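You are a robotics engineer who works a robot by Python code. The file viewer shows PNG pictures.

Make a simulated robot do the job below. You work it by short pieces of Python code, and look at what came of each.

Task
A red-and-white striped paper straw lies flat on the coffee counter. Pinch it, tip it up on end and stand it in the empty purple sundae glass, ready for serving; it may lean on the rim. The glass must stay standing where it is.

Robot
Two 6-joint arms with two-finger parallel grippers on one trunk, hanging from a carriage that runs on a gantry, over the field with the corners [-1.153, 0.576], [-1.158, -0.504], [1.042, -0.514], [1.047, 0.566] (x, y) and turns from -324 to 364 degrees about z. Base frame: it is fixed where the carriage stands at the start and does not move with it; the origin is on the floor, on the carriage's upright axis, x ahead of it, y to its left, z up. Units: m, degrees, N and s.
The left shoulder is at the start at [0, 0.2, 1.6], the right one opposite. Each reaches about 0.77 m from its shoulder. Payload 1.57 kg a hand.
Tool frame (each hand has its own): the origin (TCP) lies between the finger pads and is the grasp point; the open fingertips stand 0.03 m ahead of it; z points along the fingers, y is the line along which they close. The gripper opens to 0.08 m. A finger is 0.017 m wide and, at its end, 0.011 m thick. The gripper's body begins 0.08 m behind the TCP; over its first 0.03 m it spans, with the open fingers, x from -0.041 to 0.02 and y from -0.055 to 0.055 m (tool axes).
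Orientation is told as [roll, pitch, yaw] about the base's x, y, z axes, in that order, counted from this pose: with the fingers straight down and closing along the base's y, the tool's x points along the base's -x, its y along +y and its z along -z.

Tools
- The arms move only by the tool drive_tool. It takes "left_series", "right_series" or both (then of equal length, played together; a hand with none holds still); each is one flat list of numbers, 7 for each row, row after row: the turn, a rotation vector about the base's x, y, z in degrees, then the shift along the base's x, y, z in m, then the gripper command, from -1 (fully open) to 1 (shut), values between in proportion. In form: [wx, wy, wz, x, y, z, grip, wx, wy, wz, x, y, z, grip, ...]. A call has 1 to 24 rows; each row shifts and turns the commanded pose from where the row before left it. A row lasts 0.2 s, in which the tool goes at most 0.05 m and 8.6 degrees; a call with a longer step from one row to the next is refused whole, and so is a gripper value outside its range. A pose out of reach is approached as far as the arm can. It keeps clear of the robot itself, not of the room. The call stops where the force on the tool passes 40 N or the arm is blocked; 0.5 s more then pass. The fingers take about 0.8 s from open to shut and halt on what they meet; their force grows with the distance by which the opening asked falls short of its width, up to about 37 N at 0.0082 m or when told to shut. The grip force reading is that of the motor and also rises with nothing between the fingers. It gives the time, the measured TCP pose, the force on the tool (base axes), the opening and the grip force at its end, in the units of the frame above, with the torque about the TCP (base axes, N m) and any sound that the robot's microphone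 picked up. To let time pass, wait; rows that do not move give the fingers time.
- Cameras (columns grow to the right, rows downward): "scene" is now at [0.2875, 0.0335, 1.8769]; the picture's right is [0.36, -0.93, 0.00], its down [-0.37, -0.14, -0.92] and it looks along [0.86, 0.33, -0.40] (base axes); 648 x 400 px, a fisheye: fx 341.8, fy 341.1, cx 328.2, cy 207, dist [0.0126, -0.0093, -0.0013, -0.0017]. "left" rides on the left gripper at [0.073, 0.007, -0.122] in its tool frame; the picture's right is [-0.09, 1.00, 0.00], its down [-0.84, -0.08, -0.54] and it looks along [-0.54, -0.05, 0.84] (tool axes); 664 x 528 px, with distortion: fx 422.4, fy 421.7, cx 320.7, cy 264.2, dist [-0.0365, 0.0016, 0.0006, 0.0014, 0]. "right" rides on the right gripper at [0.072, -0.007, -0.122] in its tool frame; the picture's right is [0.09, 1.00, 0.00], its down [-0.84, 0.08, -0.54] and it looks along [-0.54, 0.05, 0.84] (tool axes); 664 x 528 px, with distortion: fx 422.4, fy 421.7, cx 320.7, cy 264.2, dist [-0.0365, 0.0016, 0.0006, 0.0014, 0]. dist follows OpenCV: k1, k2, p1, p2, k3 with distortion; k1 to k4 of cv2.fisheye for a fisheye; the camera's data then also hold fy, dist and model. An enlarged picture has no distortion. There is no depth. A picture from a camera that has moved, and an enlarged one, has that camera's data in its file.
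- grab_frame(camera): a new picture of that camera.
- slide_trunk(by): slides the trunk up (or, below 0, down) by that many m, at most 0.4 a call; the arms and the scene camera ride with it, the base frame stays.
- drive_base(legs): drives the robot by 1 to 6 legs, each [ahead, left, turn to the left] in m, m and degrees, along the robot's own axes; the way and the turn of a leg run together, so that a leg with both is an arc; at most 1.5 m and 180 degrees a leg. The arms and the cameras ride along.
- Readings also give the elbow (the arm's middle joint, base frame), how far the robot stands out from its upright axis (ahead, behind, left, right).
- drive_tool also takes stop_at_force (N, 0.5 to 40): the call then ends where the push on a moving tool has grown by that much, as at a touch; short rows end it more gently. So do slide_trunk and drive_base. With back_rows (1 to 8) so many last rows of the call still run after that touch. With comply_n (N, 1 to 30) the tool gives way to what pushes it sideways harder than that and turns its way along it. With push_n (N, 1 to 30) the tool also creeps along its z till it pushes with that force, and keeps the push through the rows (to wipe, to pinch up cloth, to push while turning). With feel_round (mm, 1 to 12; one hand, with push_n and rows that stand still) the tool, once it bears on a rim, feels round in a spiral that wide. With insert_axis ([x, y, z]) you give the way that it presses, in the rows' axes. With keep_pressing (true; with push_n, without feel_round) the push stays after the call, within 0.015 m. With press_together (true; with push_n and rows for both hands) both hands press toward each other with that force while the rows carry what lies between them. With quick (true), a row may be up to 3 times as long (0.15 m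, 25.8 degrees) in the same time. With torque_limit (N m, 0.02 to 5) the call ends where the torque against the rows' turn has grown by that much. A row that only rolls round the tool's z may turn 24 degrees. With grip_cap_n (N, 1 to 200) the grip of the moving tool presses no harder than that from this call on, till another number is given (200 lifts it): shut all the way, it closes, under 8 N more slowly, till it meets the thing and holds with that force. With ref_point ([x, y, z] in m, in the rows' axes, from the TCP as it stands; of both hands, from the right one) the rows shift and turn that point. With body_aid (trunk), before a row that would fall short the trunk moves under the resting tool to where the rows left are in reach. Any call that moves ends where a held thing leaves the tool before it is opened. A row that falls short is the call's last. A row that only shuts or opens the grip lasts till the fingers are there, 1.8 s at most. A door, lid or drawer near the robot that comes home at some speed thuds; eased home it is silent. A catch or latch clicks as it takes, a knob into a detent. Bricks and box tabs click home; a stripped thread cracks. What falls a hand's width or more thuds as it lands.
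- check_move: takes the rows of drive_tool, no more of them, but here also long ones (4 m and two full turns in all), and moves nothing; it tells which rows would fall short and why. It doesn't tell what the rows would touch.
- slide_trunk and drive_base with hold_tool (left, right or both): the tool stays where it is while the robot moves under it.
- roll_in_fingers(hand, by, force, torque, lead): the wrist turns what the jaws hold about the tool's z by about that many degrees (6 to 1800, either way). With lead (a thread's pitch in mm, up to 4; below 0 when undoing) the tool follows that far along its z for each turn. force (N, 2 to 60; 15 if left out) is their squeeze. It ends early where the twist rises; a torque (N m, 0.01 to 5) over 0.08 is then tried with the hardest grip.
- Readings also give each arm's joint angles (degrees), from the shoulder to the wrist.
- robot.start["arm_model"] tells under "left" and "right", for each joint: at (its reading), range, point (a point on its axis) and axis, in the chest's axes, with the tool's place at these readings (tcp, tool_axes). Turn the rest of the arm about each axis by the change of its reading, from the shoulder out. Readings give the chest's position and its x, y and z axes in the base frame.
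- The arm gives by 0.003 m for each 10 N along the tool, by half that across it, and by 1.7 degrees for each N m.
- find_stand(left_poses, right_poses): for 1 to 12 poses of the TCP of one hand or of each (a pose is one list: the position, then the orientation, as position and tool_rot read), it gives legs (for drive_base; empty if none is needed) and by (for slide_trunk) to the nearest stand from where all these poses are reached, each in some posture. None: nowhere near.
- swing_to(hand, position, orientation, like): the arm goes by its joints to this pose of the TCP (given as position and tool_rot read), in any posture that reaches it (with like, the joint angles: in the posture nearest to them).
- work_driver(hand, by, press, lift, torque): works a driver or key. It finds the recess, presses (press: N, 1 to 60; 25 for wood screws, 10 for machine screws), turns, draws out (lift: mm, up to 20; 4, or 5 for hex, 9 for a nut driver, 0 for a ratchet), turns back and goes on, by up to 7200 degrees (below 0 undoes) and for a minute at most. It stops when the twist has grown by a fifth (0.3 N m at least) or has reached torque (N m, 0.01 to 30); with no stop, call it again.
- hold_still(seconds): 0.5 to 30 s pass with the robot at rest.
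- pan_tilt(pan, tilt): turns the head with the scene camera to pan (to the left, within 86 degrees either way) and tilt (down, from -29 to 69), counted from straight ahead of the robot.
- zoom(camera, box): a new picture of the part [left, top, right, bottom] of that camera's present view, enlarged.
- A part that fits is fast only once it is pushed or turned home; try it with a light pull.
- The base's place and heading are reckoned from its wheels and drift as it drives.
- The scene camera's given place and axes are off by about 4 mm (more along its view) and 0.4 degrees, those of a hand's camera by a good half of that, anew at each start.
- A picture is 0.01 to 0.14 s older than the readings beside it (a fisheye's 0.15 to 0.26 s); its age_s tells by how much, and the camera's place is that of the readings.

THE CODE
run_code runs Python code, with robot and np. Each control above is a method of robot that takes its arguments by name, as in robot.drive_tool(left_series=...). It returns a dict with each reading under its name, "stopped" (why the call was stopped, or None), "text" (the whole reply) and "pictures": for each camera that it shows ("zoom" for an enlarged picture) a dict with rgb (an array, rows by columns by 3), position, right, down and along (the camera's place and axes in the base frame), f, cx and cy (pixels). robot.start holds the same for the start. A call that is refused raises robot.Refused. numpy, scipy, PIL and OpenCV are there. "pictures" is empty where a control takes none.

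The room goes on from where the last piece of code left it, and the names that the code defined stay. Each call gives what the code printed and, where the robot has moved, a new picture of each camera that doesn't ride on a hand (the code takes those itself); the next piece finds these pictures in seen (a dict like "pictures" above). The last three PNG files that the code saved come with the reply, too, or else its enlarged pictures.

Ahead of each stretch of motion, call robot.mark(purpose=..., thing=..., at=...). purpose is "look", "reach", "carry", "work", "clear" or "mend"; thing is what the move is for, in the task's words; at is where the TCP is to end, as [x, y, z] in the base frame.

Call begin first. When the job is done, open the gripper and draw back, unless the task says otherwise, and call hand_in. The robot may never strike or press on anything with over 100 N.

Request:
begin()

```text
The code runs in /workdir/runs/start0.
time: 0.0
left_position: [0.3213, 0.2001, 1.0]
left_tool_rot: [0.0, -28.7, 0.0]
left_force: [-0.3, -0.1, 0.6]
left_moment: [-0.04, -0.03, 0.01]
left_grip_width: 0.0801
left_gripper_force: 0.0
left_joint angles: [0.0, -6.9, 0.0, 80.5, 0.0, -44.9, 0.0]
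left_elbow: [-0.0031, 0.2016, 1.2972]
right_position: [0.3359, 0.0006, 0.9991]
right_tool_rot: [0.0, 0.0, 0.1]
right_force: [0.2, -0.2, 0.7]
right_moment: [0.02, -0.04, 0.03]
right_grip_width: 0.0801
right_gripper_force: 0.1
right_joint angles: [-30.8, 39.3, 0.0, 15.7, 0.0, -55.0, 30.8]
right_elbow: [0.1859, -0.0891, 1.3862]
trunk travel left (down, up): [-0.6, 0.036]
robot x, y, heading: [-0.0025, -0.0015, 0.2]
stands out: [0.386, 0.094, 0.263, 0.286]
chest position: [0.0009, 0.0005, 1.601]
chest axes: [[1.0, 0.0, 0.0], [0.0, 1.0, 0.0], [0.0, 0.0, 1.0]]
head pan, tilt: [21.0, 23.5]
at 0 s; pictures: scene
```

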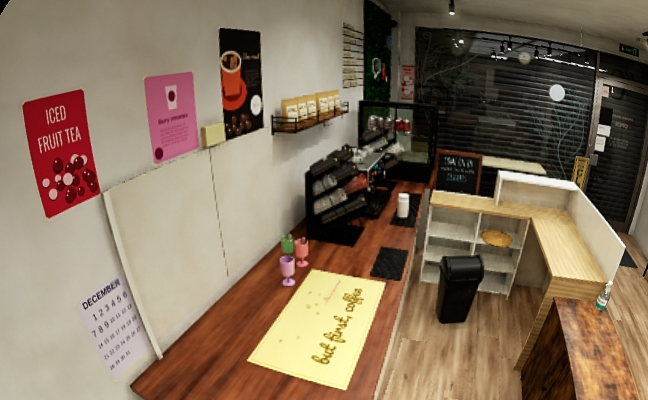

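```python
from PIL import Image
print(robot.start.keys())
print(robot.start['arm_model'])
p=robot.start['pictures']['scene']
print({k:v for k,v in p.items() if k!='rgb'})
z=robot.zoom(camera='scene',box=[260,220,400,330])
print({k:v for k,v in z['pictures']['zoom'].items() if k!='rgb'}, z['pictures']['zoom']['rgb'].shape)
```

```text
dict_keys(['stopped', 'text', 'time', 'left_position', 'left_tool_rot', 'left_force', 'left_moment', 'left_grip_width', 'left_gripper_force', 'left_joint angles', 'left_elbow', 'right_position', 'right_tool_rot', 'right_force', 'right_moment', 'right_grip_width', 'right_gripper_force', 'right_joint angles', 'right_elbow', 'trunk travel left (down, up)', 'robot x, y, heading', 'stands out', 'chest position', 'chest axes', 'head pan, tilt', 'pictures', 'arm_model'])
{'left': {'at': [0.0, -6.92, 0.0, 80.55, 0.0, -44.93, 0.04], 'range': [[-107.0, 107.0], [-66.0, 124.0], [0.0, 0.0], [2.0, 147.0], [-164.0, 164.0], [-55.0, 115.0], [-172.0, 172.0]], 'point': [[0.0, 0.1996, 0.0952], [0.0, 0.1996, 0.0], [-0.0109, 0.1996, -0.0902], [-0.0033, 0.1996, -0.3047], [0.0594, 0.1996, -0.358], [0.2128, 0.1996, -0.403], [0.2464, 0.1996, -0.4644]], 'axis': [[0.0, 0.0, 1.0], [0.0, -1.0, 0.0], [0.0, 0.0, 0.0], [0.0, -1.0, 0.0], [-0.9595, 0.0, 0.2819], [0.0, -1.0, 0.0], [-0.4802, 0.0, 0.8772]], 'slides': [False, False, False, False, False, False, False], 'tcp': [0.3209, 0.1996, -0.6004], 'tool_axes': [[-0.8772, -0.0006, -0.4802], [-0.0006, 1.0, -0.0003], [0.4802, 0.0, -0.8772]]}, 'right': {'at': [-30.79, 39.32, 0.0, 15.69, -0.01, -55.0, 30.8], 'range': [[-107.0, 107.0], [-66.0, 124.0], [0.0, 0.0], [2.0, 147.0], [-164.0, 164.0], [-55.0, 115.0], [-172.0, 172.0]], 'point': [[0.0, -0.1996, 0.0952], [0.0, -0.1996, 0.0], [0.0495, -0.1701, -0.0703], [0.1871, -0.0881, -0.2131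], [0.2236, -0.0664, -0.2837], [0.3361, 0.0007, -0.3753], [0.3361, 0.0007, -0.4453]], 'axis': [[0.0, 0.0, -1.0], [0.5119, -0.8591, 0.0], [0.0, 0.0, 0.0], [0.5119, -0.8591, 0.0], [0.7038, 0.4193, -0.5734], [0.5119, -0.859, 0.0001], [0.0002, 0.0, -1.0]], 'slides': [False, False, False, False, False, False, False], 'tcp': [0.3361, 0.0007, -0.6003], 'tool_axes': [[-1.0, 0.0001, -0.0002], [0.0001, 1.0, 0.0], [0.0002, 0.0, -1.0]]}}
{'position': array([0.2875, 0.0335, 1.8769]), 'right': array([ 0.3578, -0.9338,  0.    ]), 'down': array([-0.373 , -0.1429, -0.9168]), 'along': array([ 0.8561,  0.328 , -0.3995]), 'f': 341.8, 'cx': 328.2, 'cy': 207.0, 'fy': 341.1, 'dist': array([ 0.0126, -0.0093, -0.0013, -0.0017]), 'model': 'fisheye', 'age_s': 0.218}
{'position': array([0.2875, 0.0335, 1.8769]), 'right': array([ 0.3578, -0.9338,  0.    ]), 'down': array([-0.373 , -0.1429, -0.9168]), 'along': array([ 0.8561,  0.328 , -0.3995]), 'f': 1493.7, 'cx': 315.5, 'cy': 9.8, 'age_s': 0.218} (648, 648, 3)
at 0 s; pictures: 002_zoom.png
```

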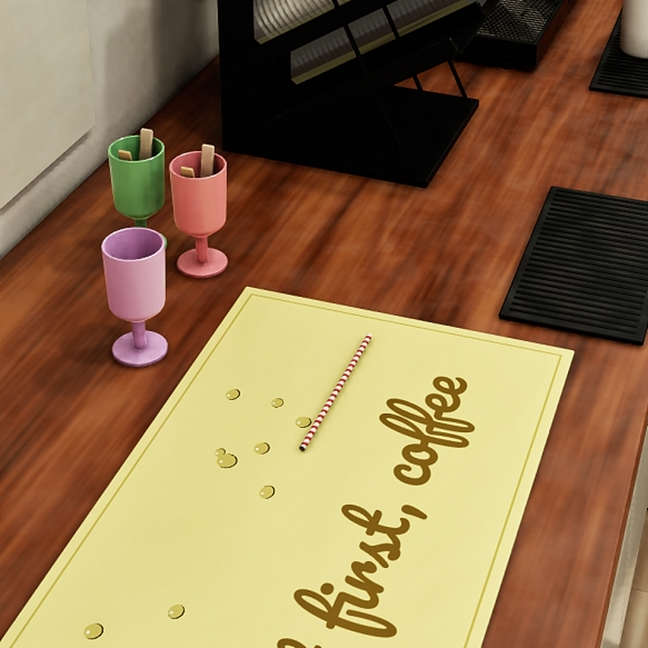

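```python
Z0=z['pictures']['zoom']
l=robot.grab_frame(camera='left');r=robot.grab_frame(camera='right')
L0=l['pictures']['left'];R0=r['pictures']['right']
for P in (L0,R0): print({k:v for k,v in P.items() if k!='rgb'})
Image.fromarray(L0['rgb']).save('l0.png');Image.fromarray(R0['rgb']).save('r0.png')
import cv2
def ray(P,u,v):
    fx=P['f'];fy=P.get('fy',fx)
    K=np.array([[fx,0,P['cx']],[0,fy,P['cy']],[0,0,1.]])
    pt=np.array([[[u,v]]],float)
    if P.get('dist') is not None:
        if P.get('model')=='fisheye': x,y=cv2.fisheye.undistortPoints(pt,K,np.array(P['dist'],float))[0,0]
        else: x,y=cv2.undistortPoints(pt,K,np.array(P['dist'],float))[0,0]
    else: x,y=(u-P['cx'])/fx,(v-P['cy'])/fy
    d=np.array(P['right'])*x+np.array(P['down'])*y+np.array(P['along'])
    return np.array(P['position']),d/np.linalg.norm(d)
def onz(P,u,v,zz):
    o,d=ray(P,u,v);return o+d*(zz-o[2])/d[2]
for h in (0.8,0.9,1.0):
    print(h,onz(Z0,302,449,h),onz(Z0,369,336,h),onz(Z0,140,350,h))
```

```text
{'position': array([0.198 , 0.2069, 1.0719]), 'right': array([0.0792, 0.9959, 0.0437]), 'down': array([ 0.4743, -0.0762,  0.8771]), 'along': array([ 0.8768, -0.0489, -0.4784]), 'f': 422.4, 'cx': 320.7, 'cy': 264.2, 'fy': 421.7, 'dist': array([-0.0365,  0.0016,  0.0006,  0.0014,  0.    ]), 'model': 'radial', 'age_s': 0.021}
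{'position': array([ 0.263 , -0.0068,  1.1222]), 'right': array([-0.0925,  0.9957,  0.0013]), 'down': array([0.8359, 0.077 , 0.5434]), 'along': array([ 0.5409,  0.0514, -0.8395]), 'f': 422.4, 'cx': 320.7, 'cy': 264.2, 'fy': 421.7, 'dist': array([-0.0365,  0.0016,  0.0006,  0.0014,  0.    ]), 'model': 'radial', 'age_s': 0.043}
0.8 [1.48369936 0.50738542 0.8       ] [1.70152939 0.506389   0.8       ] [1.57825567 0.75077979 0.8       ]
0.9 [1.37262132 0.46338084 0.9       ] [1.57022385 0.46247694 0.9       ] [1.45839722 0.68417381 0.9       ]
1.0 [1.26154329 0.41937625 1.        ] [1.43891831 0.41856488 1.        ] [1.33853877 0.61756784 1.        ]
at 0 s; pictures: l0.png, r0.png
```

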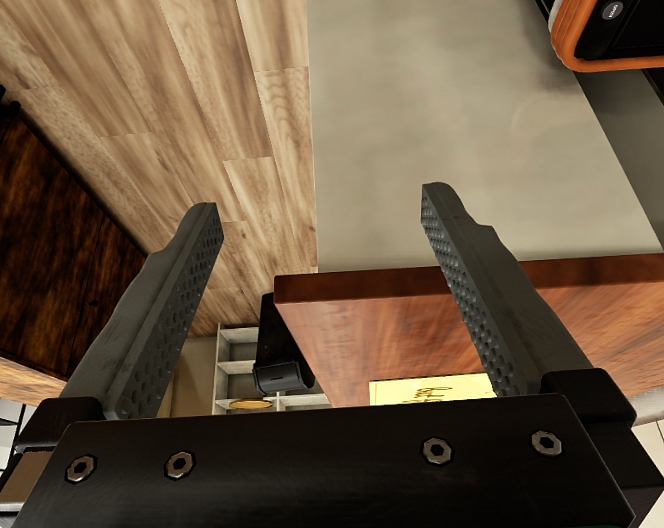

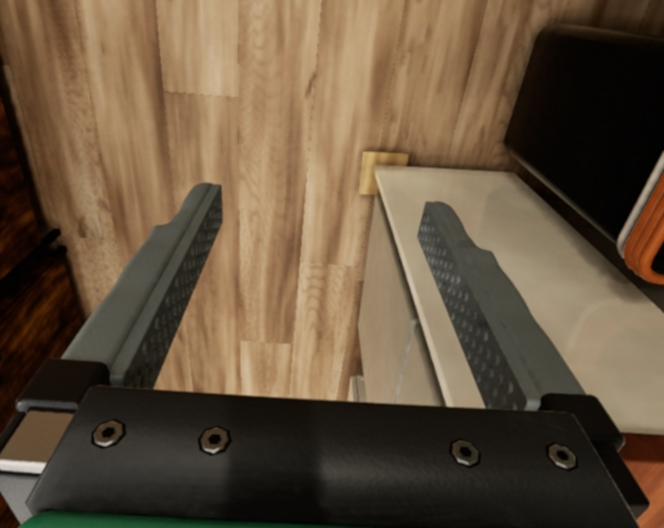

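```python
a=robot.zoom(camera='scene',box=[320,355,380,400])['pictures']['zoom']
b=robot.zoom(camera='left',box=[340,350,420,420])['pictures']['zoom']
def tri(rays):
    A=np.zeros((3,3));B=np.zeros(3)
    for o,d in rays:
        M=np.eye(3)-np.outer(d,d);A+=M;B+=M@o
    x=np.linalg.solve(A,B)
    return x,[np.linalg.norm(np.cross(x-o,d)) for o,d in rays]
```

```text
at 0 s; pictures: 005_zoom.png, 006_zoom.png
```

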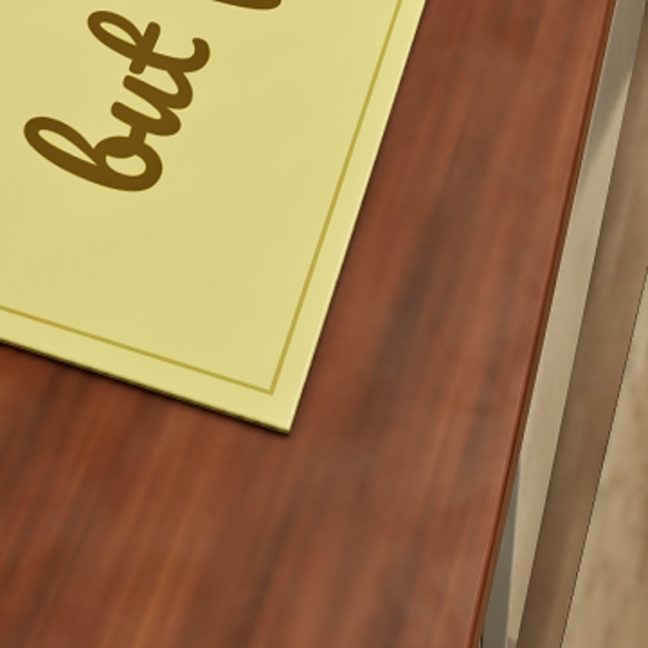

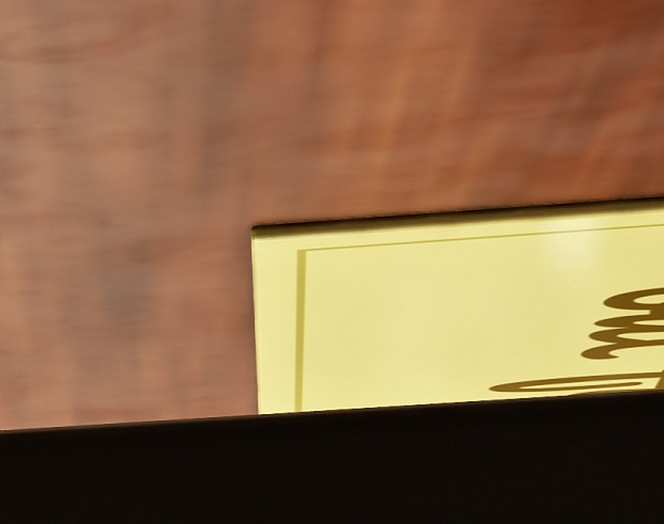

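```python
print(tri([ray(a,290,430),ray(b,252,238)]))
print(tri([ray(a,273,392),ray(b,301,251)]))
h=tri([ray(a,273,392),ray(b,301,251)])[0][2]
print('straw',onz(Z0,302,449,h+.003),onz(Z0,369,336,h+.003))
print('purple',onz(Z0,140,349,h),'pink',onz(Z0,202,263,h))
print('rack',onz(Z0,222,150,h),onz(Z0,426,187,h),onz(Z0,479,102,h))
print('mat',onz(Z0,247,288,h),onz(Z0,574,351,h))
print('wall',onz(Z0,0,258,h),onz(Z0,215,58,h))
S0=robot.start['pictures']['scene']
print('corner',onz(S0,130,386,h),onz(L0,274,303,h),onz(Z0,600,640,h))
for hh in (0.1,0.12,0.14,0.16): print(hh,onz(Z0,133,243,h+hh))
```

```text
(array([0.96684899, 0.23490812, 0.89888545]), [np.float64(0.005817765342243299), np.float64(0.005817765342243262)])
(array([0.98019091, 0.24707246, 0.89977981]), [np.float64(0.005859280754634405), np.float64(0.005859280754634329)])
straw [1.36953356 0.46215759 0.90277981] [1.5665738  0.46125627 0.90277981]
purple [1.46024555 0.68513164 0.89977981] pink [1.63576829 0.69335374 0.89977981]
rack [1.89478318 0.78420194 0.89977981] [1.89914879 0.49867656 0.89977981] [2.15617421 0.49832401 0.89977981]
mat [1.60726193 0.6232961  0.89977981] [1.62390207 0.24813218 0.89977981]
wall [1.55980025 0.92147294 0.89977981] [2.15480014 0.91300285 0.89977981]
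corner [0.62406535 0.92333614 0.89977981] [0.58790064 0.13584164 0.89977981] [1.24048176 0.14515698 0.89977981]
0.1 [1.50652014 0.71204138 0.99977981]
0.12 [1.47872417 0.69656935 1.01977981]
0.14 [1.4509282  0.68109732 1.03977981]
0.16 [1.42313224 0.6656253  1.05977981]
at 0 s; pictures: none, as the robot has not moved
```

```python
from scipy.spatial.transform import Rotation as Rot
from scipy.optimize import least_squares
np.set_printoptions(precision=4,suppress=True)
fs=robot.find_stand(left_poses=[[1.51,0.461,0.93,0,0,0],[1.51,0.461,1.0,0,0,0],[1.44,0.67,1.21,0,-90,35],[1.44,0.67,1.10,0,-90,35]])
print({k:v for k,v in fs.items() if k!='pictures'})
AM=robot.start['arm_model']['left']
R0t=np.diag([-1.,1,-1])
def Rtool(rpy): return Rot.from_euler('xyz',rpy,degrees=True).as_matrix()@R0t
def fk(q):
    R=np.eye(3);t=np.zeros(3);pts=[]
    for i in range(7):
        ax=np.array(AM['axis'][i]);p=np.array(AM['point'][i])
        pts.append(R@p+t)
        if np.linalg.norm(ax)<.5: continue
        Ri=Rot.from_rotvec(ax/np.linalg.norm(ax)*np.radians(q[i]-AM['at'][i])).as_matrix()
        t=t+R@(p-Ri@p);R=R@Ri
    return R@np.array(AM['tcp'])+t,R@np.array(AM['tool_axes']).T,pts
idx=[0,1,3,4,5,6];rg=np.array(AM['range'])[idx]
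def ik(pos,R,base,cz,q0=None):
    Rb=Rot.from_euler('z',base[2],degrees=True).as_matrix()
    p=Rb.T@(np.array(pos)-[base[0],base[1],cz]);Rr=Rb.T@R
    def full(x):
        q=np.zeros(7);q[idx]=x;return q
    def f(x):
        a,B,_=fk(full(x));return np.r_[(a-p)*1000,Rot.from_matrix(B@Rr.T).as_rotvec()*300]
    x0=np.clip(np.array(AM['at'] if q0 is None else q0)[idx],rg[:,0]+.01,rg[:,1]-.01)
    s=least_squares(f,x0,bounds=(rg[:,0],rg[:,1]))
    return full(s.x).round(1),round(np.linalg.norm(s.fun),2)
for hd in (-20,-35,-50):
  for cz in (1.6,1.56,1.53):
    base=(1.03,0.461-0.2*np.cos(np.radians(hd)),hd)
    print(base,cz)
    for pos,rpy in [([1.51,0.461,0.98],[0,0,0]),([1.51,0.461,0.93],[0,0,0]),([1.44,0.67,1.21],[0,-90,35]),([1.44,0.67,1.10],[0,-90,35])]:
        print('   ',ik(pos,Rtool(rpy),base,cz,[-hd,10,0,50,0,-30,0]))
```

```text
{'stopped': None, 'text': 'legs: None\nby: None', 'legs': None, 'by': None}
(1.03, np.float64(0.2730614758428183), -20) 1.6
    (array([ 20.1,  39.3,   0. ,  14.4,   0. , -51.5,  -0. ]), np.float64(25.09))
    (array([ 20.1,  35.2,   0. ,  14.4,   0. , -45. ,  -0. ]), np.float64(57.76))
    (array([ 47. , -14.5,   0. ,  90.7,  30.5,  15.9, -29.5]), np.float64(0.0))
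    (array([47. ,  2.6,  0. , 38.5, 10.5, 49.3, -6.9]), np.float64(0.0))
(1.03, np.float64(0.2730614758428183), -20) 1.56
    (array([ 20.1,  44.5,   0. ,  10.6,   0. , -55. ,  -0. ]), np.float64(1.52))
    (array([ 20.1,  38.4,   0. ,  14.4,   0. , -50.1,  -0. ]), np.float64(31.38))
    (array([ 47. , -16.8,   0. , 102.6,  62.7,   9. , -62.4]), np.float64(0.0))
    (array([ 47. ,  -6.8,   0. ,  64.1,  14.5,  33.6, -12.2]), np.float64(0.0))
(1.03, np.float64(0.2730614758428183), -20) 1.53
    (array([ 20.1,  51.2,   0. ,   2. ,   0. , -54.4,  -0. ]), np.float64(12.48))
    (array([ 20.1,  41.1,   0. ,  14.4,   0. , -54.3,  -0. ]), np.float64(12.91))
    (array([ 47. , -17.6,   0. , 110.6, -69.7,  -8.5,  69.5]), np.float64(0.0))
    (array([ 47. , -10.9,   0. ,  76.8,  19. ,  25.3, -17.3]), np.float64(0.0))
(1.03, np.float64(0.29716959114220165), -35) 1.6
    (array([ 35.1,  33.5,   0. ,  21.3,   0. , -55. ,  -0. ]), np.float64(2.73))
    (array([ 35.1,  32.4,   0. ,  14.4,   0. , -44.4,  -0. ]), np.float64(30.6))
    (array([ 70.8, -21.5,   0. ,  95.8,  -3. ,  15.8,   2.9]), np.float64(0.0))
    (array([70.8, -5.9,  0. , 48.6, -1.1, 47.3,  0.8]), np.float64(0.0))
(1.03, np.float64(0.29716959114220165), -35) 1.56
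    (array([ 35.1,  45.7,   0. ,   2. ,   0. , -50.1,  -0. ]), np.float64(25.86))
    (array([ 35.1,  35.7,   0. ,  14.4,   0. , -49.8,  -0. ]), np.float64(3.0))
    (array([ 70.8, -24. ,   0. , 107.5,  -7.3,   6.5,   7.2]), np.float64(0.0))
    (array([ 70.8, -13.9,   0. ,  70.2,  -1.5,  33.6,   1.2]), np.float64(0.0))
(1.03, np.float64(0.29716959114220165), -35) 1.53
    (array([ 35.1,  48.7,   0. ,   2. ,   0. , -55. ,  -0. ]), np.float64(43.16))
    (array([ 35.1,  43.8,   0. ,   2. ,   0. , -47. ,  -0. ]), np.float64(13.61))
    (array([ 70.8, -25.1,   0. , 115.6,  60.8,  -0.9, -60.8]), np.float64(0.0))
    (array([ 70.8, -17.8,   0. ,  82.3,  -1.9,  25.5,   1.7]), np.float64(0.0))
(1.03, np.float64(0.3324424780626921), -50) 1.6
    (array([ 50. ,  29.3,   0. ,  24.3,   0. , -55. ,  -0. ]), np.float64(24.91))
    (array([ 50. ,  29.8,   0. ,  14.4,   0. , -43.5,  -0. ]), np.float64(9.24))
    (array([ 97.8, -26.5,   0. ,  98.6, -36.5,  21.9,  34.5]), np.float64(0.0))
    (array([ 97.8, -11. ,   0. ,  53.3, -17.1,  49. ,  11.4]), np.float64(0.0))
(1.03, np.float64(0.3324424780626921), -50) 1.56
    (array([ 50. ,  43.3,   0. ,   2. ,   0. , -49.9,  -0. ]), np.float64(49.66))
    (array([ 50. ,  27.2,   0. ,  27. ,   0. , -55. ,  -0. ]), np.float64(16.98))
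    (array([ 97.8, -29.2,   0. , 110.3, -55.7,  15.6,  54.7]), np.float64(0.0))
    (array([ 97.8, -18.6,   0. ,  73.6, -21.6,  37. ,  17.5]), np.float64(0.0))
(1.03, np.float64(0.3324424780626921), -50) 1.53
    (array([ 50. ,  46.4,   0. ,   2. ,   0. , -55. ,  -0. ]), np.float64(67.74))
    (array([ 50. ,  34.6,   0. ,  17.1,   0. , -55. ,  -0. ]), np.float64(39.53))
    (array([ 97.8, -30.6,   0. , 118.4, -80.6,  13. ,  80.3]), np.float64(0.0))
    (array([ 97.8, -22.6,   0. ,  85.3, -26.3,  29.9,  23.2]), np.float64(0.0))
at 0 s; pictures: scene
```

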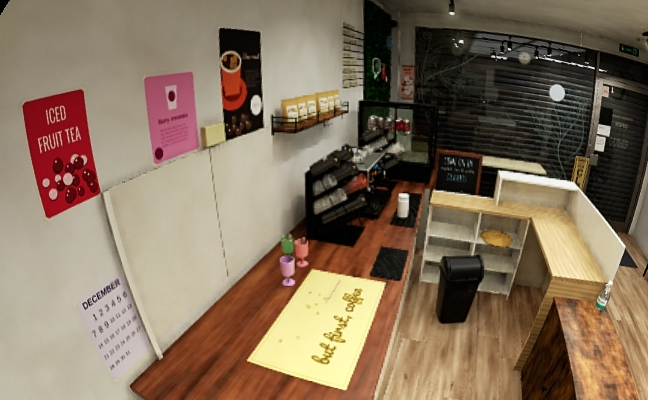

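```python
for hd in (-45,-50):
  for pit in (-10,-14):
    cz=1.6
    base=(1.03,0.461-0.2*np.cos(np.radians(hd)),hd)
    sh=np.array([1.03-0.2*np.sin(np.radians(hd)),0.461]);az=np.degrees(np.arctan2(.685-sh[1],1.46-sh[0]))
    print(base,pit,az)
    for tip,rpy in [([1.495,0.461,0.96],[0,pit,0]),([1.495,0.461,0.902],[0,pit,0]),([1.46,0.685,1.19],[0,-92,az]),([1.46,0.685,1.08],[0,-90,az])]:
        R=Rtool(rpy);print('   ',ik(np.array(tip)-.03*R[:,2],R,base,cz,[-hd,10,0,50,0,-30,0]))
g0=robot.zoom(camera='scene',box=[262,236,318,292])['pictures']['zoom']
s0=robot.zoom(camera='scene',box=[305,262,361,318])['pictures']['zoom']
```

```text
(1.03, np.float64(0.3195786437626905), -45) -10 37.81926569981351
    (array([ 45.1,   6.9,   0. ,  60.9,   0. , -55. ,  -0.1]), np.float64(29.9))
    (array([ 45.1,  13.8,   0. ,  41.7,   0. , -45.5,  -0.1]), np.float64(0.0))
    (array([ 82.8, -23.4,   0. ,  88.9,  -0.1,  26.4,   0.1]), np.float64(0.0))
    (array([82.8, -4.2,  0. , 37.1, -0. , 57.1,  0. ]), np.float64(0.0))
(1.03, np.float64(0.3195786437626905), -45) -14 37.81926569981351
    (array([ 45.1,   2.2,   0. ,  68.9,   0. , -55. ,  -0.1]), np.float64(18.31))
    (array([ 45.1,   9.9,   0. ,  46.6,   0. , -42.4,  -0.1]), np.float64(0.0))
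    (array([ 82.8, -23.4,   0. ,  88.9,  -0.1,  26.4,   0.1]), np.float64(0.0))
    (array([82.8, -4.2,  0. , 37.1, -0. , 57.1,  0. ]), np.float64(0.0))
(1.03, np.float64(0.3324424780626921), -50) -10 38.982365125307275
    (array([ 50.1,   3.8,   0. ,  64.5,   0. , -55. ,  -0.1]), np.float64(31.93))
    (array([ 50.1,  10.5,   0. ,  46.8,   0. , -47.3,  -0.1]), np.float64(0.0))
    (array([ 89. , -24.9,   0. ,  89.7,  -0. ,  27.1,   0. ]), np.float64(0.0))
    (array([89., -6.,  0., 39., -0., 57.,  0.]), np.float64(0.0))
(1.03, np.float64(0.3324424780626921), -50) -14 38.982365125307275
    (array([ 50.1,  -0.4,   0. ,  71.8,   0. , -55. ,  -0.1]), np.float64(19.47))
    (array([ 50.1,   6.9,   0. ,  50.8,   0. , -43.7,  -0.1]), np.float64(0.0))
    (array([ 89. , -24.9,   0. ,  89.7,  -0. ,  27.1,   0. ]), np.float64(0.0))
    (array([89., -6.,  0., 39., -0., 57.,  0.]), np.float64(0.0))
at 0 s; pictures: 009_zoom.png, 010_zoom.png
```

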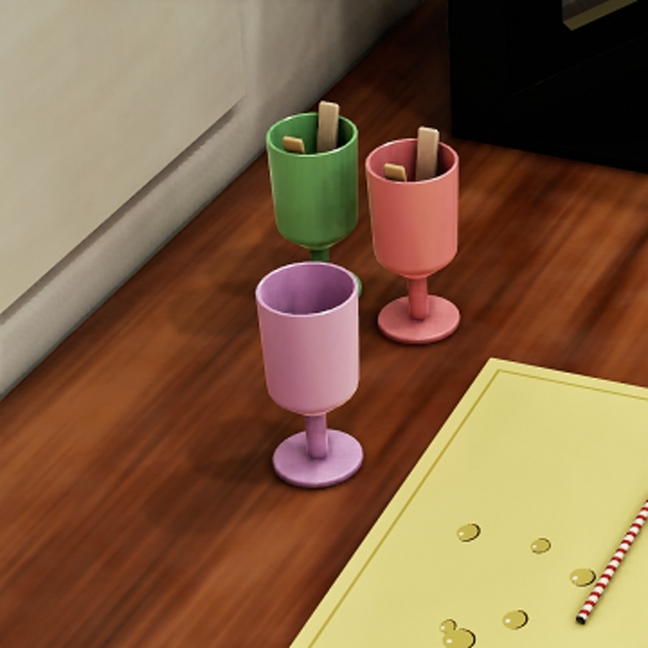

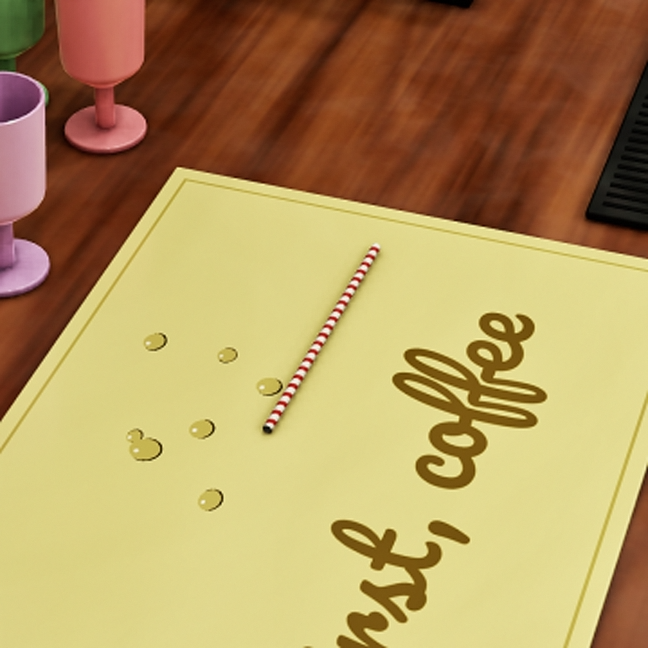

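```python
th=np.radians(-40.2);D=np.array([1.02+.0025,0.308+.0015])
ang=-th/2-np.radians(0.2)
leg=np.array([[np.cos(ang),-np.sin(ang)],[np.sin(ang),np.cos(ang)]])@D*(th/2)/np.sin(th/2)
print(leg)
robot.mark(purpose='reach',thing='striped paper straw',at=[1.395,0.255,1.0])
r=robot.drive_base(legs=[[float(leg[0]),float(leg[1]),-40.2]])
print(r['text'])
r=robot.pan_tilt(pan=85,tilt=62)
print(r['text'])
```

```text
[0.8739 0.6524]
time: 5.7
left_position: [1.4038, 0.235, 1.0003]
left_tool_rot: [0.0, -28.7, -41.2]
left_force: [-0.3, 0.5, 0.0]
left_moment: [-0.03, 0.0, -0.01]
left_grip_width: 0.0801
left_gripper_force: 0.0
left_joint angles: [0.0, -6.9, 0.0, 80.5, 0.0, -45.0, 0.0]
left_elbow: [1.1607, 0.449, 1.296]
right_position: [1.2855, 0.0745, 0.9995]
right_tool_rot: [0.0, 0.0, -41.2]
right_force: [-0.8, 0.6, -0.8]
right_moment: [-0.02, 0.0, -0.01]
right_grip_width: 0.0801
right_gripper_force: 0.1
right_joint angles: [-30.8, 39.3, 0.0, 15.7, 0.0, -55.0, 30.8]
right_elbow: [1.115, 0.1055, 1.3872]
trunk travel left (down, up): [-0.6, 0.036]
robot x, y, heading: [1.0329, 0.2955, -41.2]
stands out: [0.386, 0.094, 0.263, 0.286]
chest position: [1.0315, 0.2947, 1.6003]
chest axes: [[0.7526, -0.6585, -0.0001], [0.6585, 0.7526, -0.0001], [0.0001, 0.0, 1.0]]
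head pan, tilt: [21.0, 23.5]
cut short: leg 1
time: 7.4
left_position: [1.4042, 0.235, 1.0004]
left_tool_rot: [0.0, -28.7, -41.3]
left_force: [0.6, 0.0, 0.6]
left_moment: [0.02, 0.01, 0.0]
left_grip_width: 0.0801
left_gripper_force: 0.0
left_joint angles: [0.0, -6.9, 0.0, 80.5, 0.0, -44.9, 0.0]
left_elbow: [1.1607, 0.449, 1.296]
right_position: [1.2859, 0.0744, 0.9995]
right_tool_rot: [0.0, 0.0, -41.2]
right_force: [-0.2, 0.5, 0.1]
right_moment: [0.0, 0.0, -0.02]
right_grip_width: 0.0801
right_gripper_force: 0.1
right_joint angles: [-30.8, 39.3, 0.0, 15.7, 0.0, -55.0, 30.8]
right_elbow: [1.115, 0.1055, 1.3872]
trunk travel left (down, up): [-0.6, 0.036]
robot x, y, heading: [1.0331, 0.2955, -41.2]
stands out: [0.386, 0.094, 0.263, 0.286]
chest position: [1.0318, 0.2947, 1.6003]
chest axes: [[0.7525, -0.6586, 0.0], [0.6586, 0.7525, 0.0], [0.0, 0.0, 1.0]]
head pan, tilt: [85.0, 62.1]
at 7 s; pictures: scene
```

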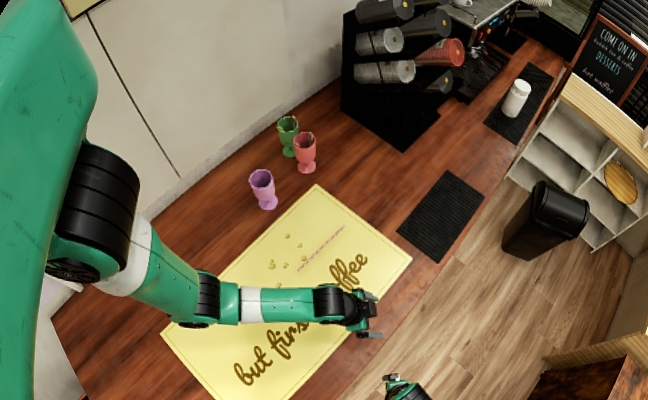

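```python
S1=seen['scene'];print({k:v for k,v in S1.items() if k!='rgb'})
s1=robot.zoom(camera='scene',box=[285,212,357,284])['pictures']['zoom']
g1=robot.zoom(camera='scene',box=[233,160,293,220])['pictures']['zoom']
L1=robot.grab_frame(camera='left')['pictures']['left']
m1=robot.zoom(camera='scene',box=[230,110,430,310])['pictures']['zoom']
```

```text
{'position': array([1.2294, 0.2085, 1.8216]), 'right': array([ 0.6927, -0.7212,  0.    ]), 'down': array([-0.6372, -0.6121, -0.4683]), 'along': array([ 0.3377,  0.3244, -0.8836]), 'f': 341.8, 'cx': 328.2, 'cy': 207.0, 'fy': 341.1, 'dist': array([ 0.0126, -0.0093, -0.0013, -0.0017]), 'model': 'fisheye', 'age_s': 0.24}
at 7 s; pictures: 014_zoom.png, 015_zoom.png, 017_zoom.png
```

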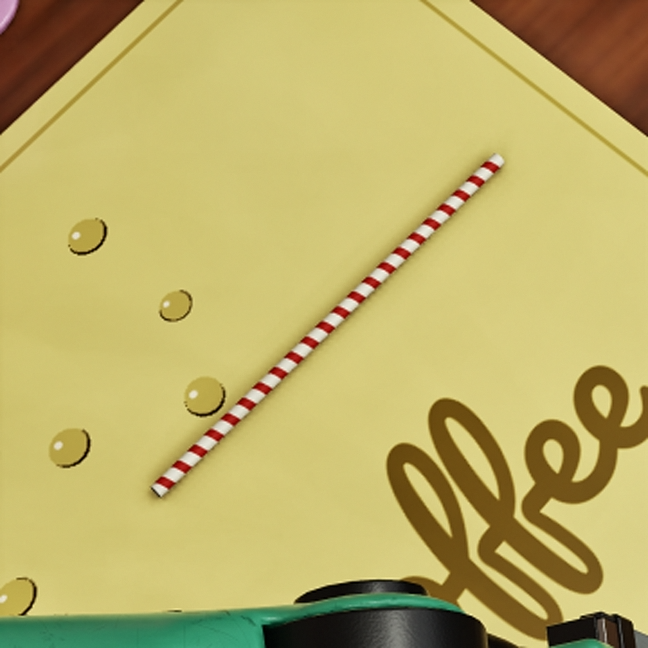

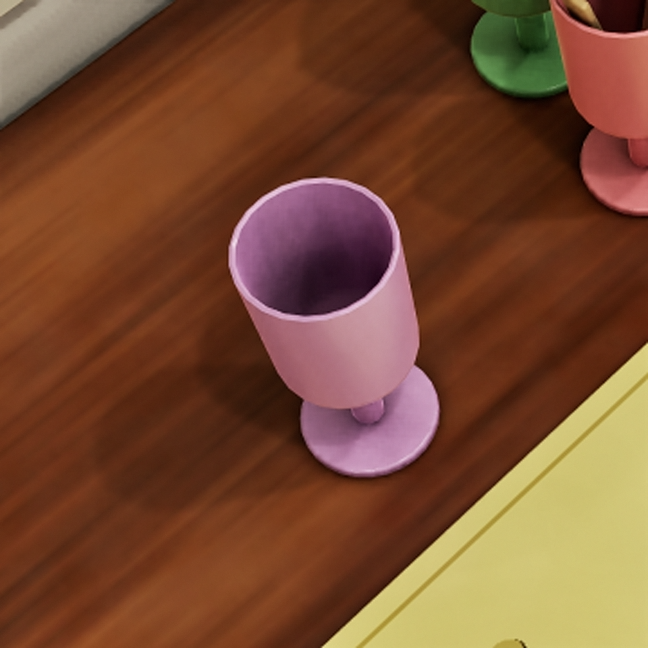

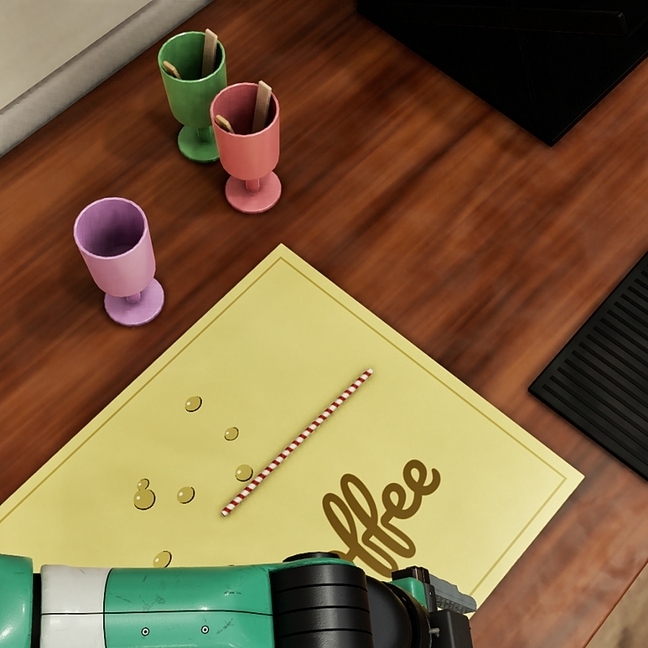

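```python
h=0.902
A=onz(s1,156,493,h+.003);B=onz(s1,501,157,h+.003);print(A,B,np.linalg.norm(B-A),np.degrees(np.arctan2(*(B-A)[1::-1])))
print('dia',14/s1['f']*np.linalg.norm(A-s1['position']))
print(tri([ray(s1,156,493),ray(s0,267,429)]),tri([ray(s1,501,157),ray(s0,376,246)]))
print('foot',onz(g1,370,416,0.904))
for zz in (1.025,1.03,1.035,1.04): print(zz,onz(g1,315,249.5,zz),np.linalg.norm(onz(g1,229,258,zz)-onz(g1,401,241,zz)))
def state(r):
    return np.array(r['left_position']),Rtool(r['left_tool_rot'])
def rows_from(poses,p,R,grips):
    out=[]
    for (pp,RR),g in zip(poses,grips):
        w=Rot.from_matrix(RR@R.T).as_rotvec(degrees=True)
        out+=list(map(float,np.r_[w,pp-p,g]));p,R=pp,RR
    return out
def proj(P,X):
    d=np.array(X)-P['position'];c=np.array([d@P['right'],d@P['down'],d@P['along']])
    K=np.array([[P['f'],0,P['cx']],[0,P.get('fy',P['f']),P['cy']],[0,0,1.]])
    if P.get('model')=='fisheye': return cv2.fisheye.projectPoints(c.reshape(1,1,3),np.zeros(3),np.zeros(3),K,np.array(P['dist']))[0].ravel()
    return cv2.projectPoints(c.reshape(1,3),np.zeros(3),np.zeros(3),K,np.array(P['dist']) if P.get('dist') is not None else None)[0].ravel()
base=(1.0318,0.2947,-41.2)
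u=(B-A)/np.linalg.norm(B-A);yaw=np.degrees(np.arctan2(u[1],u[0]))
G=A+0.128*u
for dz,pit in((0.05,-19),(0.04,-17),(0.02,-13),(0,-10),(0,-8)):
    R=Rtool([0,pit,yaw]);print(dz,pit,ik(G+[0,0,dz]-.027*R[:,2],R,base,1.6003,[41,10,0,50,0,-30,0]))
```

```text
[1.3723 0.4647 0.905 ] [1.5716 0.4651 0.905 ] 0.1993004611485111 0.1000624246910961
dia 0.005573880264781116
(array([1.3733, 0.4648, 0.9002]), [np.float64(0.0012366939156249468), np.float64(0.0012366939156249963)]) (array([1.5745, 0.4652, 0.8978]), [np.float64(0.0018019952868645682), np.float64(0.0018019952868646369)])
foot [1.4638 0.6891 0.904 ]
1.025 [1.4672 0.6968 1.025 ] 0.06679673833577524
1.03 [1.4657 0.6938 1.03  ] 0.06637747685990411
1.035 [1.4642 0.6907 1.035 ] 0.06595821538403315
1.04 [1.4627 0.6877 1.04  ] 0.06553895390816196
0.05 -19 (array([ 45.7,   1.8,   0. ,  69.9,   1.8, -52.8,  -5.2]), np.float64(0.0))
0.04 -17 (array([ 45.5,   4.3,   0. ,  64.8,   1.6, -52.2,  -5. ]), np.float64(0.0))
0.02 -13 (array([ 45.3,  10.4,   0. ,  52.1,   1.2, -49.6,  -4.6]), np.float64(0.0))
0 -10 (array([ 45.1,  18.9,   0. ,  33.1,   1. , -41.9,  -4.5]), np.float64(0.0))
0 -8 (array([ 45. ,  22.2,   0. ,  27.3,   0.8, -41.6,  -4.2]), np.float64(0.0))
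at 7 s; pictures: none, as the robot has not moved
```

```python
p,R=state(r);q0=np.array(r['left_joint angles'])
Rp=Rtool([0,-17,yaw]);Pp=G+[0,0,.04]-.027*Rp[:,2]
q1,_=ik(Pp,Rp,base,1.6003,[41,10,0,50,0,-30,0])
def wfk(q,base,cz):
    Rb=Rot.from_euler('z',base[2],degrees=True).as_matrix();a,Bm,_=fk(q);return Rb@a+[base[0],base[1],cz],Rot.from_matrix(Rb@Bm).as_matrix()
def ease(n):
    t=np.arange(1,n+1)/n;return 0.35*t+0.65*(3*t*t-2*t**3)
ss=ease(9)
poses=[wfk(q0+(q1-q0)*s,base,1.6003) for s in ss];poses[-1]=(Pp,Rp)
print(np.array([x[0] for x in poses]))
rows=rows_from(poses,p,R,[-1+1.25*min(1,s*1.2) for s in ss])
c=robot.check_move(left_series=rows);print(c['text'])
```

```text
[[1.4151 0.2448 0.9974]
 [1.4306 0.2642 0.9937]
 [1.4481 0.2905 0.9893]
 [1.4645 0.3223 0.9847]
 [1.4777 0.3572 0.9804]
 [1.4865 0.3921 0.9767]
 [1.4909 0.4238 0.9737]
 [1.4921 0.449  0.9716]
 [1.4925 0.4649 0.9708]]
every row is in reach
at 7 s; pictures: scene
```

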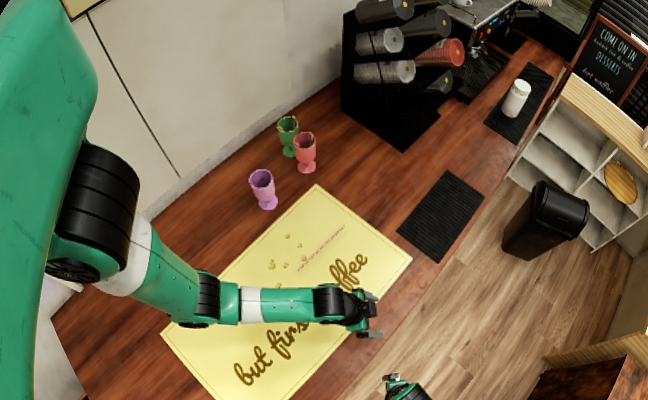

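```python
robot.mark(purpose='reach',thing='striped paper straw',at=[float(x) for x in Pp])
r=robot.drive_tool(left_series=rows);print(r['text'])
L2=robot.grab_frame(camera='left')['pictures']['left']
im=L2['rgb'].copy()
for X in (A,B,G):
    cv2.circle(im,tuple(int(round(v)) for v in proj(L2,X)),4,(0,0,255),1)
Image.fromarray(im).save('l2.png')
Image.fromarray(L1['rgb']).save('l1.png')
print({k:v for k,v in L2.items() if k!='rgb'})
```

```text
time: 9.8
left_position: [1.4936, 0.4646, 0.9697]
left_tool_rot: [-0.3, -17.1, 0.1]
left_force: [0.1, -0.1, 0.5]
left_moment: [0.03, 0.01, 0.0]
left_grip_width: 0.0299
left_gripper_force: 0.1
left_joint angles: [45.4, 4.7, 0.0, 64.0, 1.7, -51.7, -4.9]
left_elbow: [1.2174, 0.4485, 1.3008]
right_position: [1.2859, 0.0744, 0.9995]
right_tool_rot: [0.0, 0.0, -41.2]
right_force: [-0.5, 0.3, -0.1]
right_moment: [-0.01, 0.01, 0.0]
right_grip_width: 0.0801
right_gripper_force: 0.0
right_joint angles: [-30.8, 39.3, 0.0, 15.6, 0.0, -55.0, 30.8]
right_elbow: [1.115, 0.1055, 1.3872]
left joints allow a turn about the tool's z of: [160.0, -170.0]
trunk travel left (down, up): [-0.6, 0.036]
robot x, y, heading: [1.0331, 0.2955, -41.2]
stands out: [0.386, 0.094, 0.462, 0.286]
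chest position: [1.0318, 0.2947, 1.6003]
chest axes: [[0.7525, -0.6586, 0.0], [0.6586, 0.7525, 0.0], [0.0, 0.0, 1.0]]
head pan, tilt: [85.0, 62.1]
{'position': array([1.3891, 0.4715, 1.0642]), 'right': array([0.0866, 0.996 , 0.0244]), 'down': array([ 0.6407, -0.0745,  0.7642]), 'along': array([ 0.7628, -0.0506, -0.6445]), 'f': 422.4, 'cx': 320.7, 'cy': 264.2, 'fy': 421.7, 'dist': array([-0.0365,  0.0016,  0.0006,  0.0014,  0.    ]), 'model': 'radial', 'age_s': 0.034}
at 10 s; pictures: scene, l2.png, l1.png
```

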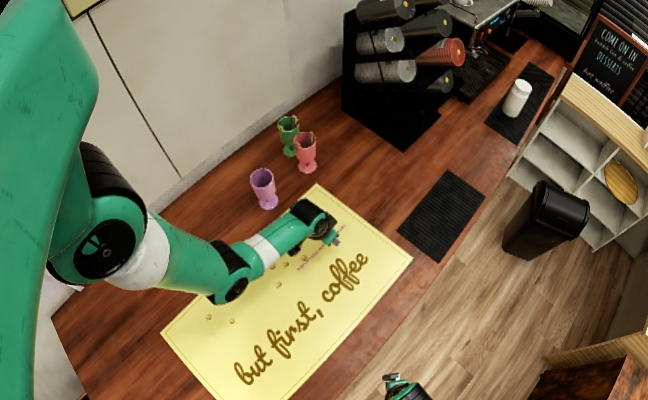

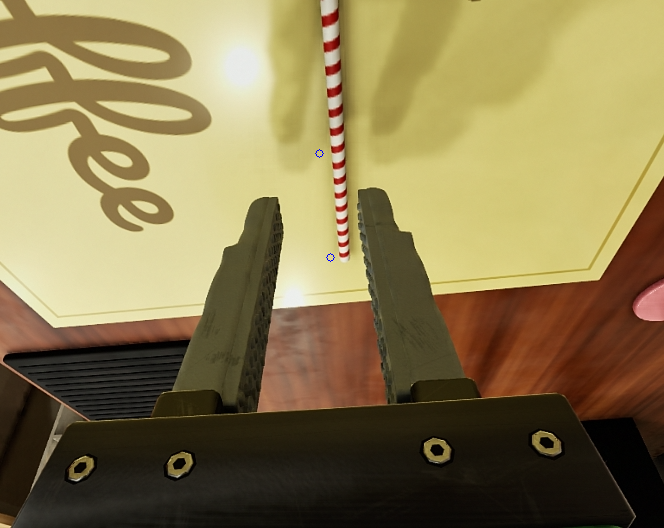

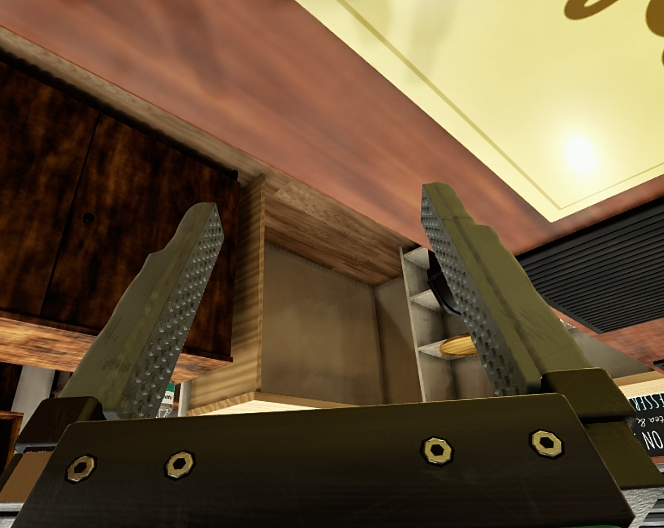

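```python
print(tri([ray(L1,551,222),ray(L2,52,327.5)]));print(tri([ray(L1,556,209),ray(L2,66,316)]))
print('scene corner',onz(m1,584,476,h),onz(m1,281,243,h),'hand',onz(L2,52,327.5,h),onz(L2,599,279,h))
p,R=state(r)
for s in(-1,1):
    for xx in (-.005,0,.005): print(s,xx,proj(L2,p+R@[xx,s*.015,.03]))
im=L2['rgb'].astype(int)
red=(im[...,0]>110)&(im[...,1]<70)&(im[...,2]<80);red[:,:310]=0;red[:,356:]=0;red[265:]=0
n,lab,st,cen=cv2.connectedComponentsWithStats(red.astype(np.uint8))
pts=np.array([onz(L2,*c,h+.005) for c,s in zip(cen[1:],st[1:]) if s[4]>10]);print(pts)
print(onz(L2,345,261,h+.003))
zz=robot.zoom(camera='left',box=[240,130,420,280])['pictures']['zoom']
```

```text
(array([1.6322, 0.2577, 0.8999]), [np.float64(6.017466692771696e-05), np.float64(6.017466692768582e-05)])
(array([1.6337, 0.2639, 0.8899]), [np.float64(0.0004661055604949491), np.float64(0.0004661055604947286)])
scene corner [1.6287 0.2515 0.902 ] [1.6141 0.631  0.902 ] hand [1.629  0.2605 0.902 ] [1.6166 0.6365 0.902 ]
-1 -0.005 [284.1684 225.3563]
-1 0 [282.4339 214.1799]
-1 0.005 [280.6465 202.6465]
1 -0.005 [358.8441 219.1156]
1 0 [358.2909 207.7386]
1 0.005 [357.7185 195.995 ]
[[1.4448 0.4731 0.907 ]
 [1.4537 0.4729 0.907 ]
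 [1.4625 0.4731 0.907 ]
 [1.4713 0.4728 0.907 ]
 [1.4803 0.4728 0.907 ]
 [1.489  0.4728 0.907 ]
 [1.4977 0.4729 0.907 ]
 [1.5066 0.4729 0.907 ]
 [1.5154 0.4728 0.907 ]
 [1.5242 0.4727 0.907 ]
 [1.5328 0.4729 0.907 ]
 [1.5418 0.4727 0.907 ]
 [1.5505 0.4729 0.907 ]
 [1.5595 0.4728 0.907 ]
 [1.5682 0.4727 0.907 ]]
[1.5763 0.4733 0.905 ]
at 10 s; pictures: 023_zoom.png
```

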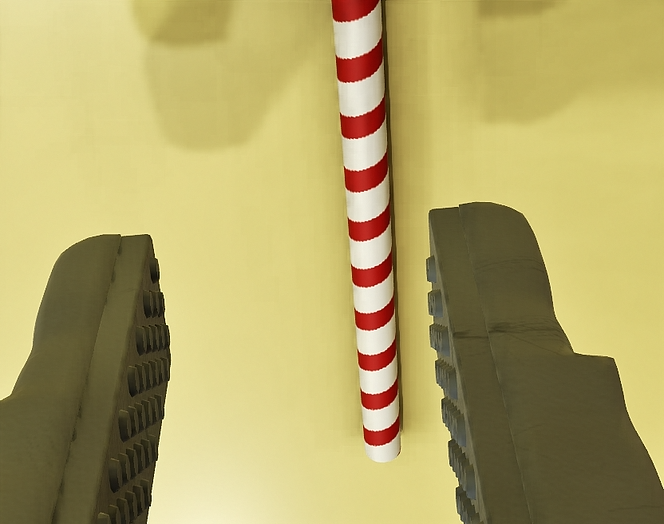

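```python
G=np.array([1.505,0.4728,0.904]);yaw=-0.1
Rg=Rtool([0,-9,yaw]);Pg=G-.028*Rg[:,2];print(Pg)
from scipy.spatial.transform import Slerp
p,R=state(r)
sl=Slerp([0,1],Rot.from_matrix([R,Rg]));Pa=Pg+[0,0,.006]
poses=[(p+(Pa-p)*s,sl(s).as_matrix()) for s in np.arange(1,7)/6]
poses+=[(Pa-[0,0,.0015*k],Rg) for k in range(1,9)]
rows=rows_from(poses,p,R,[0.25,0.25,0.3,0.4,0.5,0.5]+[0.5]*8)
robot.mark(purpose='reach',thing='striped paper straw',at=[float(x) for x in Pg])
r=robot.drive_tool(left_series=rows,stop_at_force=2.5);print(r['text'])
L3=robot.grab_frame(camera='left')['pictures']['left'];Image.fromarray(L3['rgb']).save('l3.png')
zz=robot.zoom(camera='left',box=[250,140,390,260])['pictures']['zoom'];Image.fromarray(zz['rgb']).save('l3z.png')
```

```text
[1.5006 0.4728 0.9317]
time: 12.6
left_position: [1.499, 0.4735, 0.9349]
left_tool_rot: [0.2, -8.8, 0.0]
left_force: [0.8, 0.5, 0.8]
left_moment: [0.0, -0.05, 0.02]
left_grip_width: 0.0196
left_gripper_force: 0.0
left_joint angles: [46.1, 20.7, 0.0, 31.1, 0.8, -43.1, -5.4]
left_elbow: [1.3007, 0.4564, 1.33]
right_position: [1.286, 0.0745, 0.9994]
right_tool_rot: [0.0, 0.0, -41.2]
right_force: [-0.2, 0.0, 0.9]
right_moment: [0.0, 0.01, -0.01]
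right_grip_width: 0.0801
right_gripper_force: 0.0
right_joint angles: [-30.8, 39.4, 0.0, 15.6, 0.0, -54.9, 30.8]
right_elbow: [1.115, 0.1055, 1.3872]
left joints allow a turn about the tool's z of: [160.0, -170.0]
trunk travel left (down, up): [-0.6, 0.036]
robot x, y, heading: [1.0331, 0.2955, -41.2]
stands out: [0.386, 0.094, 0.476, 0.286]
chest position: [1.0319, 0.2947, 1.6003]
chest axes: [[0.7525, -0.6586, 0.0001], [0.6586, 0.7525, 0.0001], [-0.0001, 0.0, 1.0]]
head pan, tilt: [85.0, 62.1]
stopped in row 11 (left hand): the force on the tool changed by as much as was asked; the commanded pose now lies on the row's line, as far along as the tool got
at 13 s; pictures: scene, l3.png, l3z.png
```

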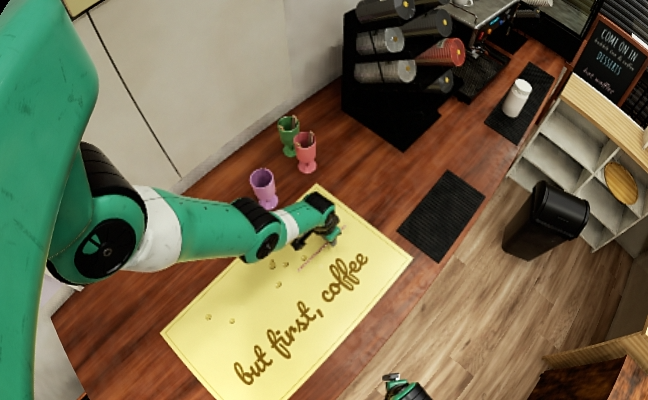

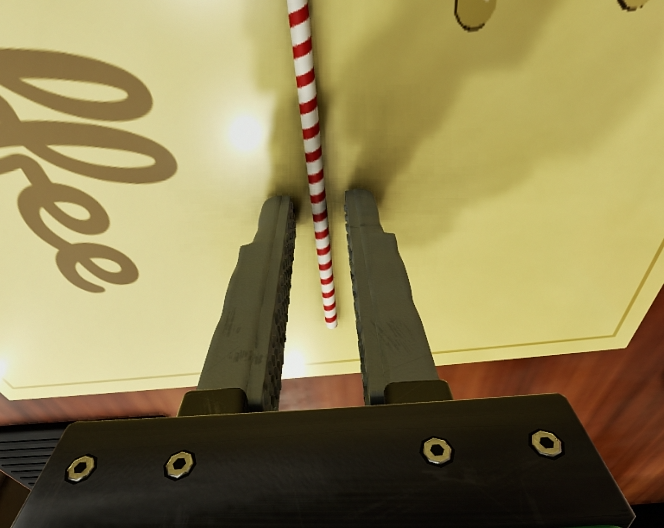

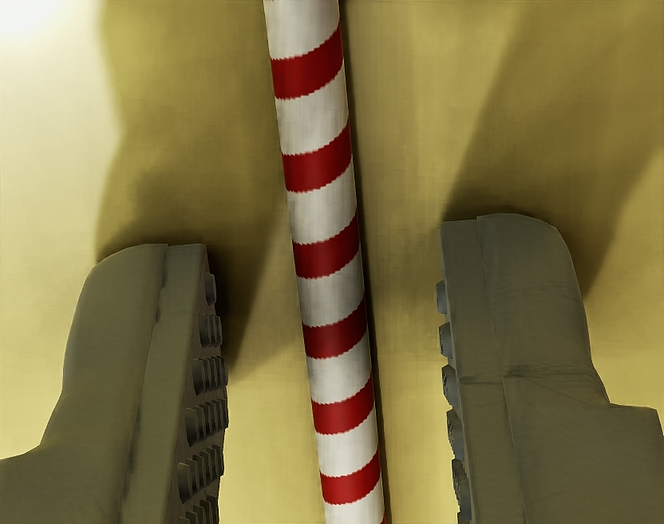

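```python
robot.mark(purpose='reach',thing='striped paper straw',at=r['left_position'])
r=robot.drive_tool(left_series=[0,0,0,0,0,0,1],grip_cap_n=4);print(r['text'])
L4=robot.grab_frame(camera='left')['pictures']['left'];Image.fromarray(L4['rgb']).save('l4.png')
z4=robot.zoom(camera='left',box=[250,140,390,260])['pictures']['zoom'];Image.fromarray(z4['rgb']).save('l4z.png')
```

```text
time: 14.5
left_position: [1.4991, 0.4738, 0.9349]
left_tool_rot: [0.2, -8.7, 0.0]
left_force: [0.4, 0.1, -0.1]
left_mean force: [0.18, -0.12, 0.23]
left_moment: [0.02, -0.01, 0.01]
left_grip_width: 0.0047
left_gripper_force: 33.4
left_joint angles: [46.1, 20.9, 0.0, 30.7, 0.8, -42.9, -5.4]
left_elbow: [1.3019, 0.4576, 1.3309]
right_position: [1.2859, 0.0744, 0.9995]
right_tool_rot: [0.0, 0.0, -41.2]
right_force: [0.0, 0.3, -0.4]
right_mean force: [-0.01, -0.04, 0.14]
right_moment: [0.02, -0.01, 0.0]
right_grip_width: 0.0801
right_gripper_force: 0.1
right_joint angles: [-30.8, 39.4, 0.0, 15.6, 0.0, -54.9, 30.8]
right_elbow: [1.1133, 0.1066, 1.389]
left joints allow a turn about the tool's z of: [160.0, -170.0]
trunk travel left (down, up): [-0.6, 0.036]
robot x, y, heading: [1.0331, 0.2955, -41.2]
stands out: [0.386, 0.094, 0.477, 0.286]
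chest position: [1.0318, 0.2947, 1.6003]
chest axes: [[0.7525, -0.6586, 0.0], [0.6586, 0.7525, 0.0], [0.0, 0.0, 1.0]]
head pan, tilt: [85.0, 62.1]
at 15 s; pictures: scene, l4.png, l4z.png
```

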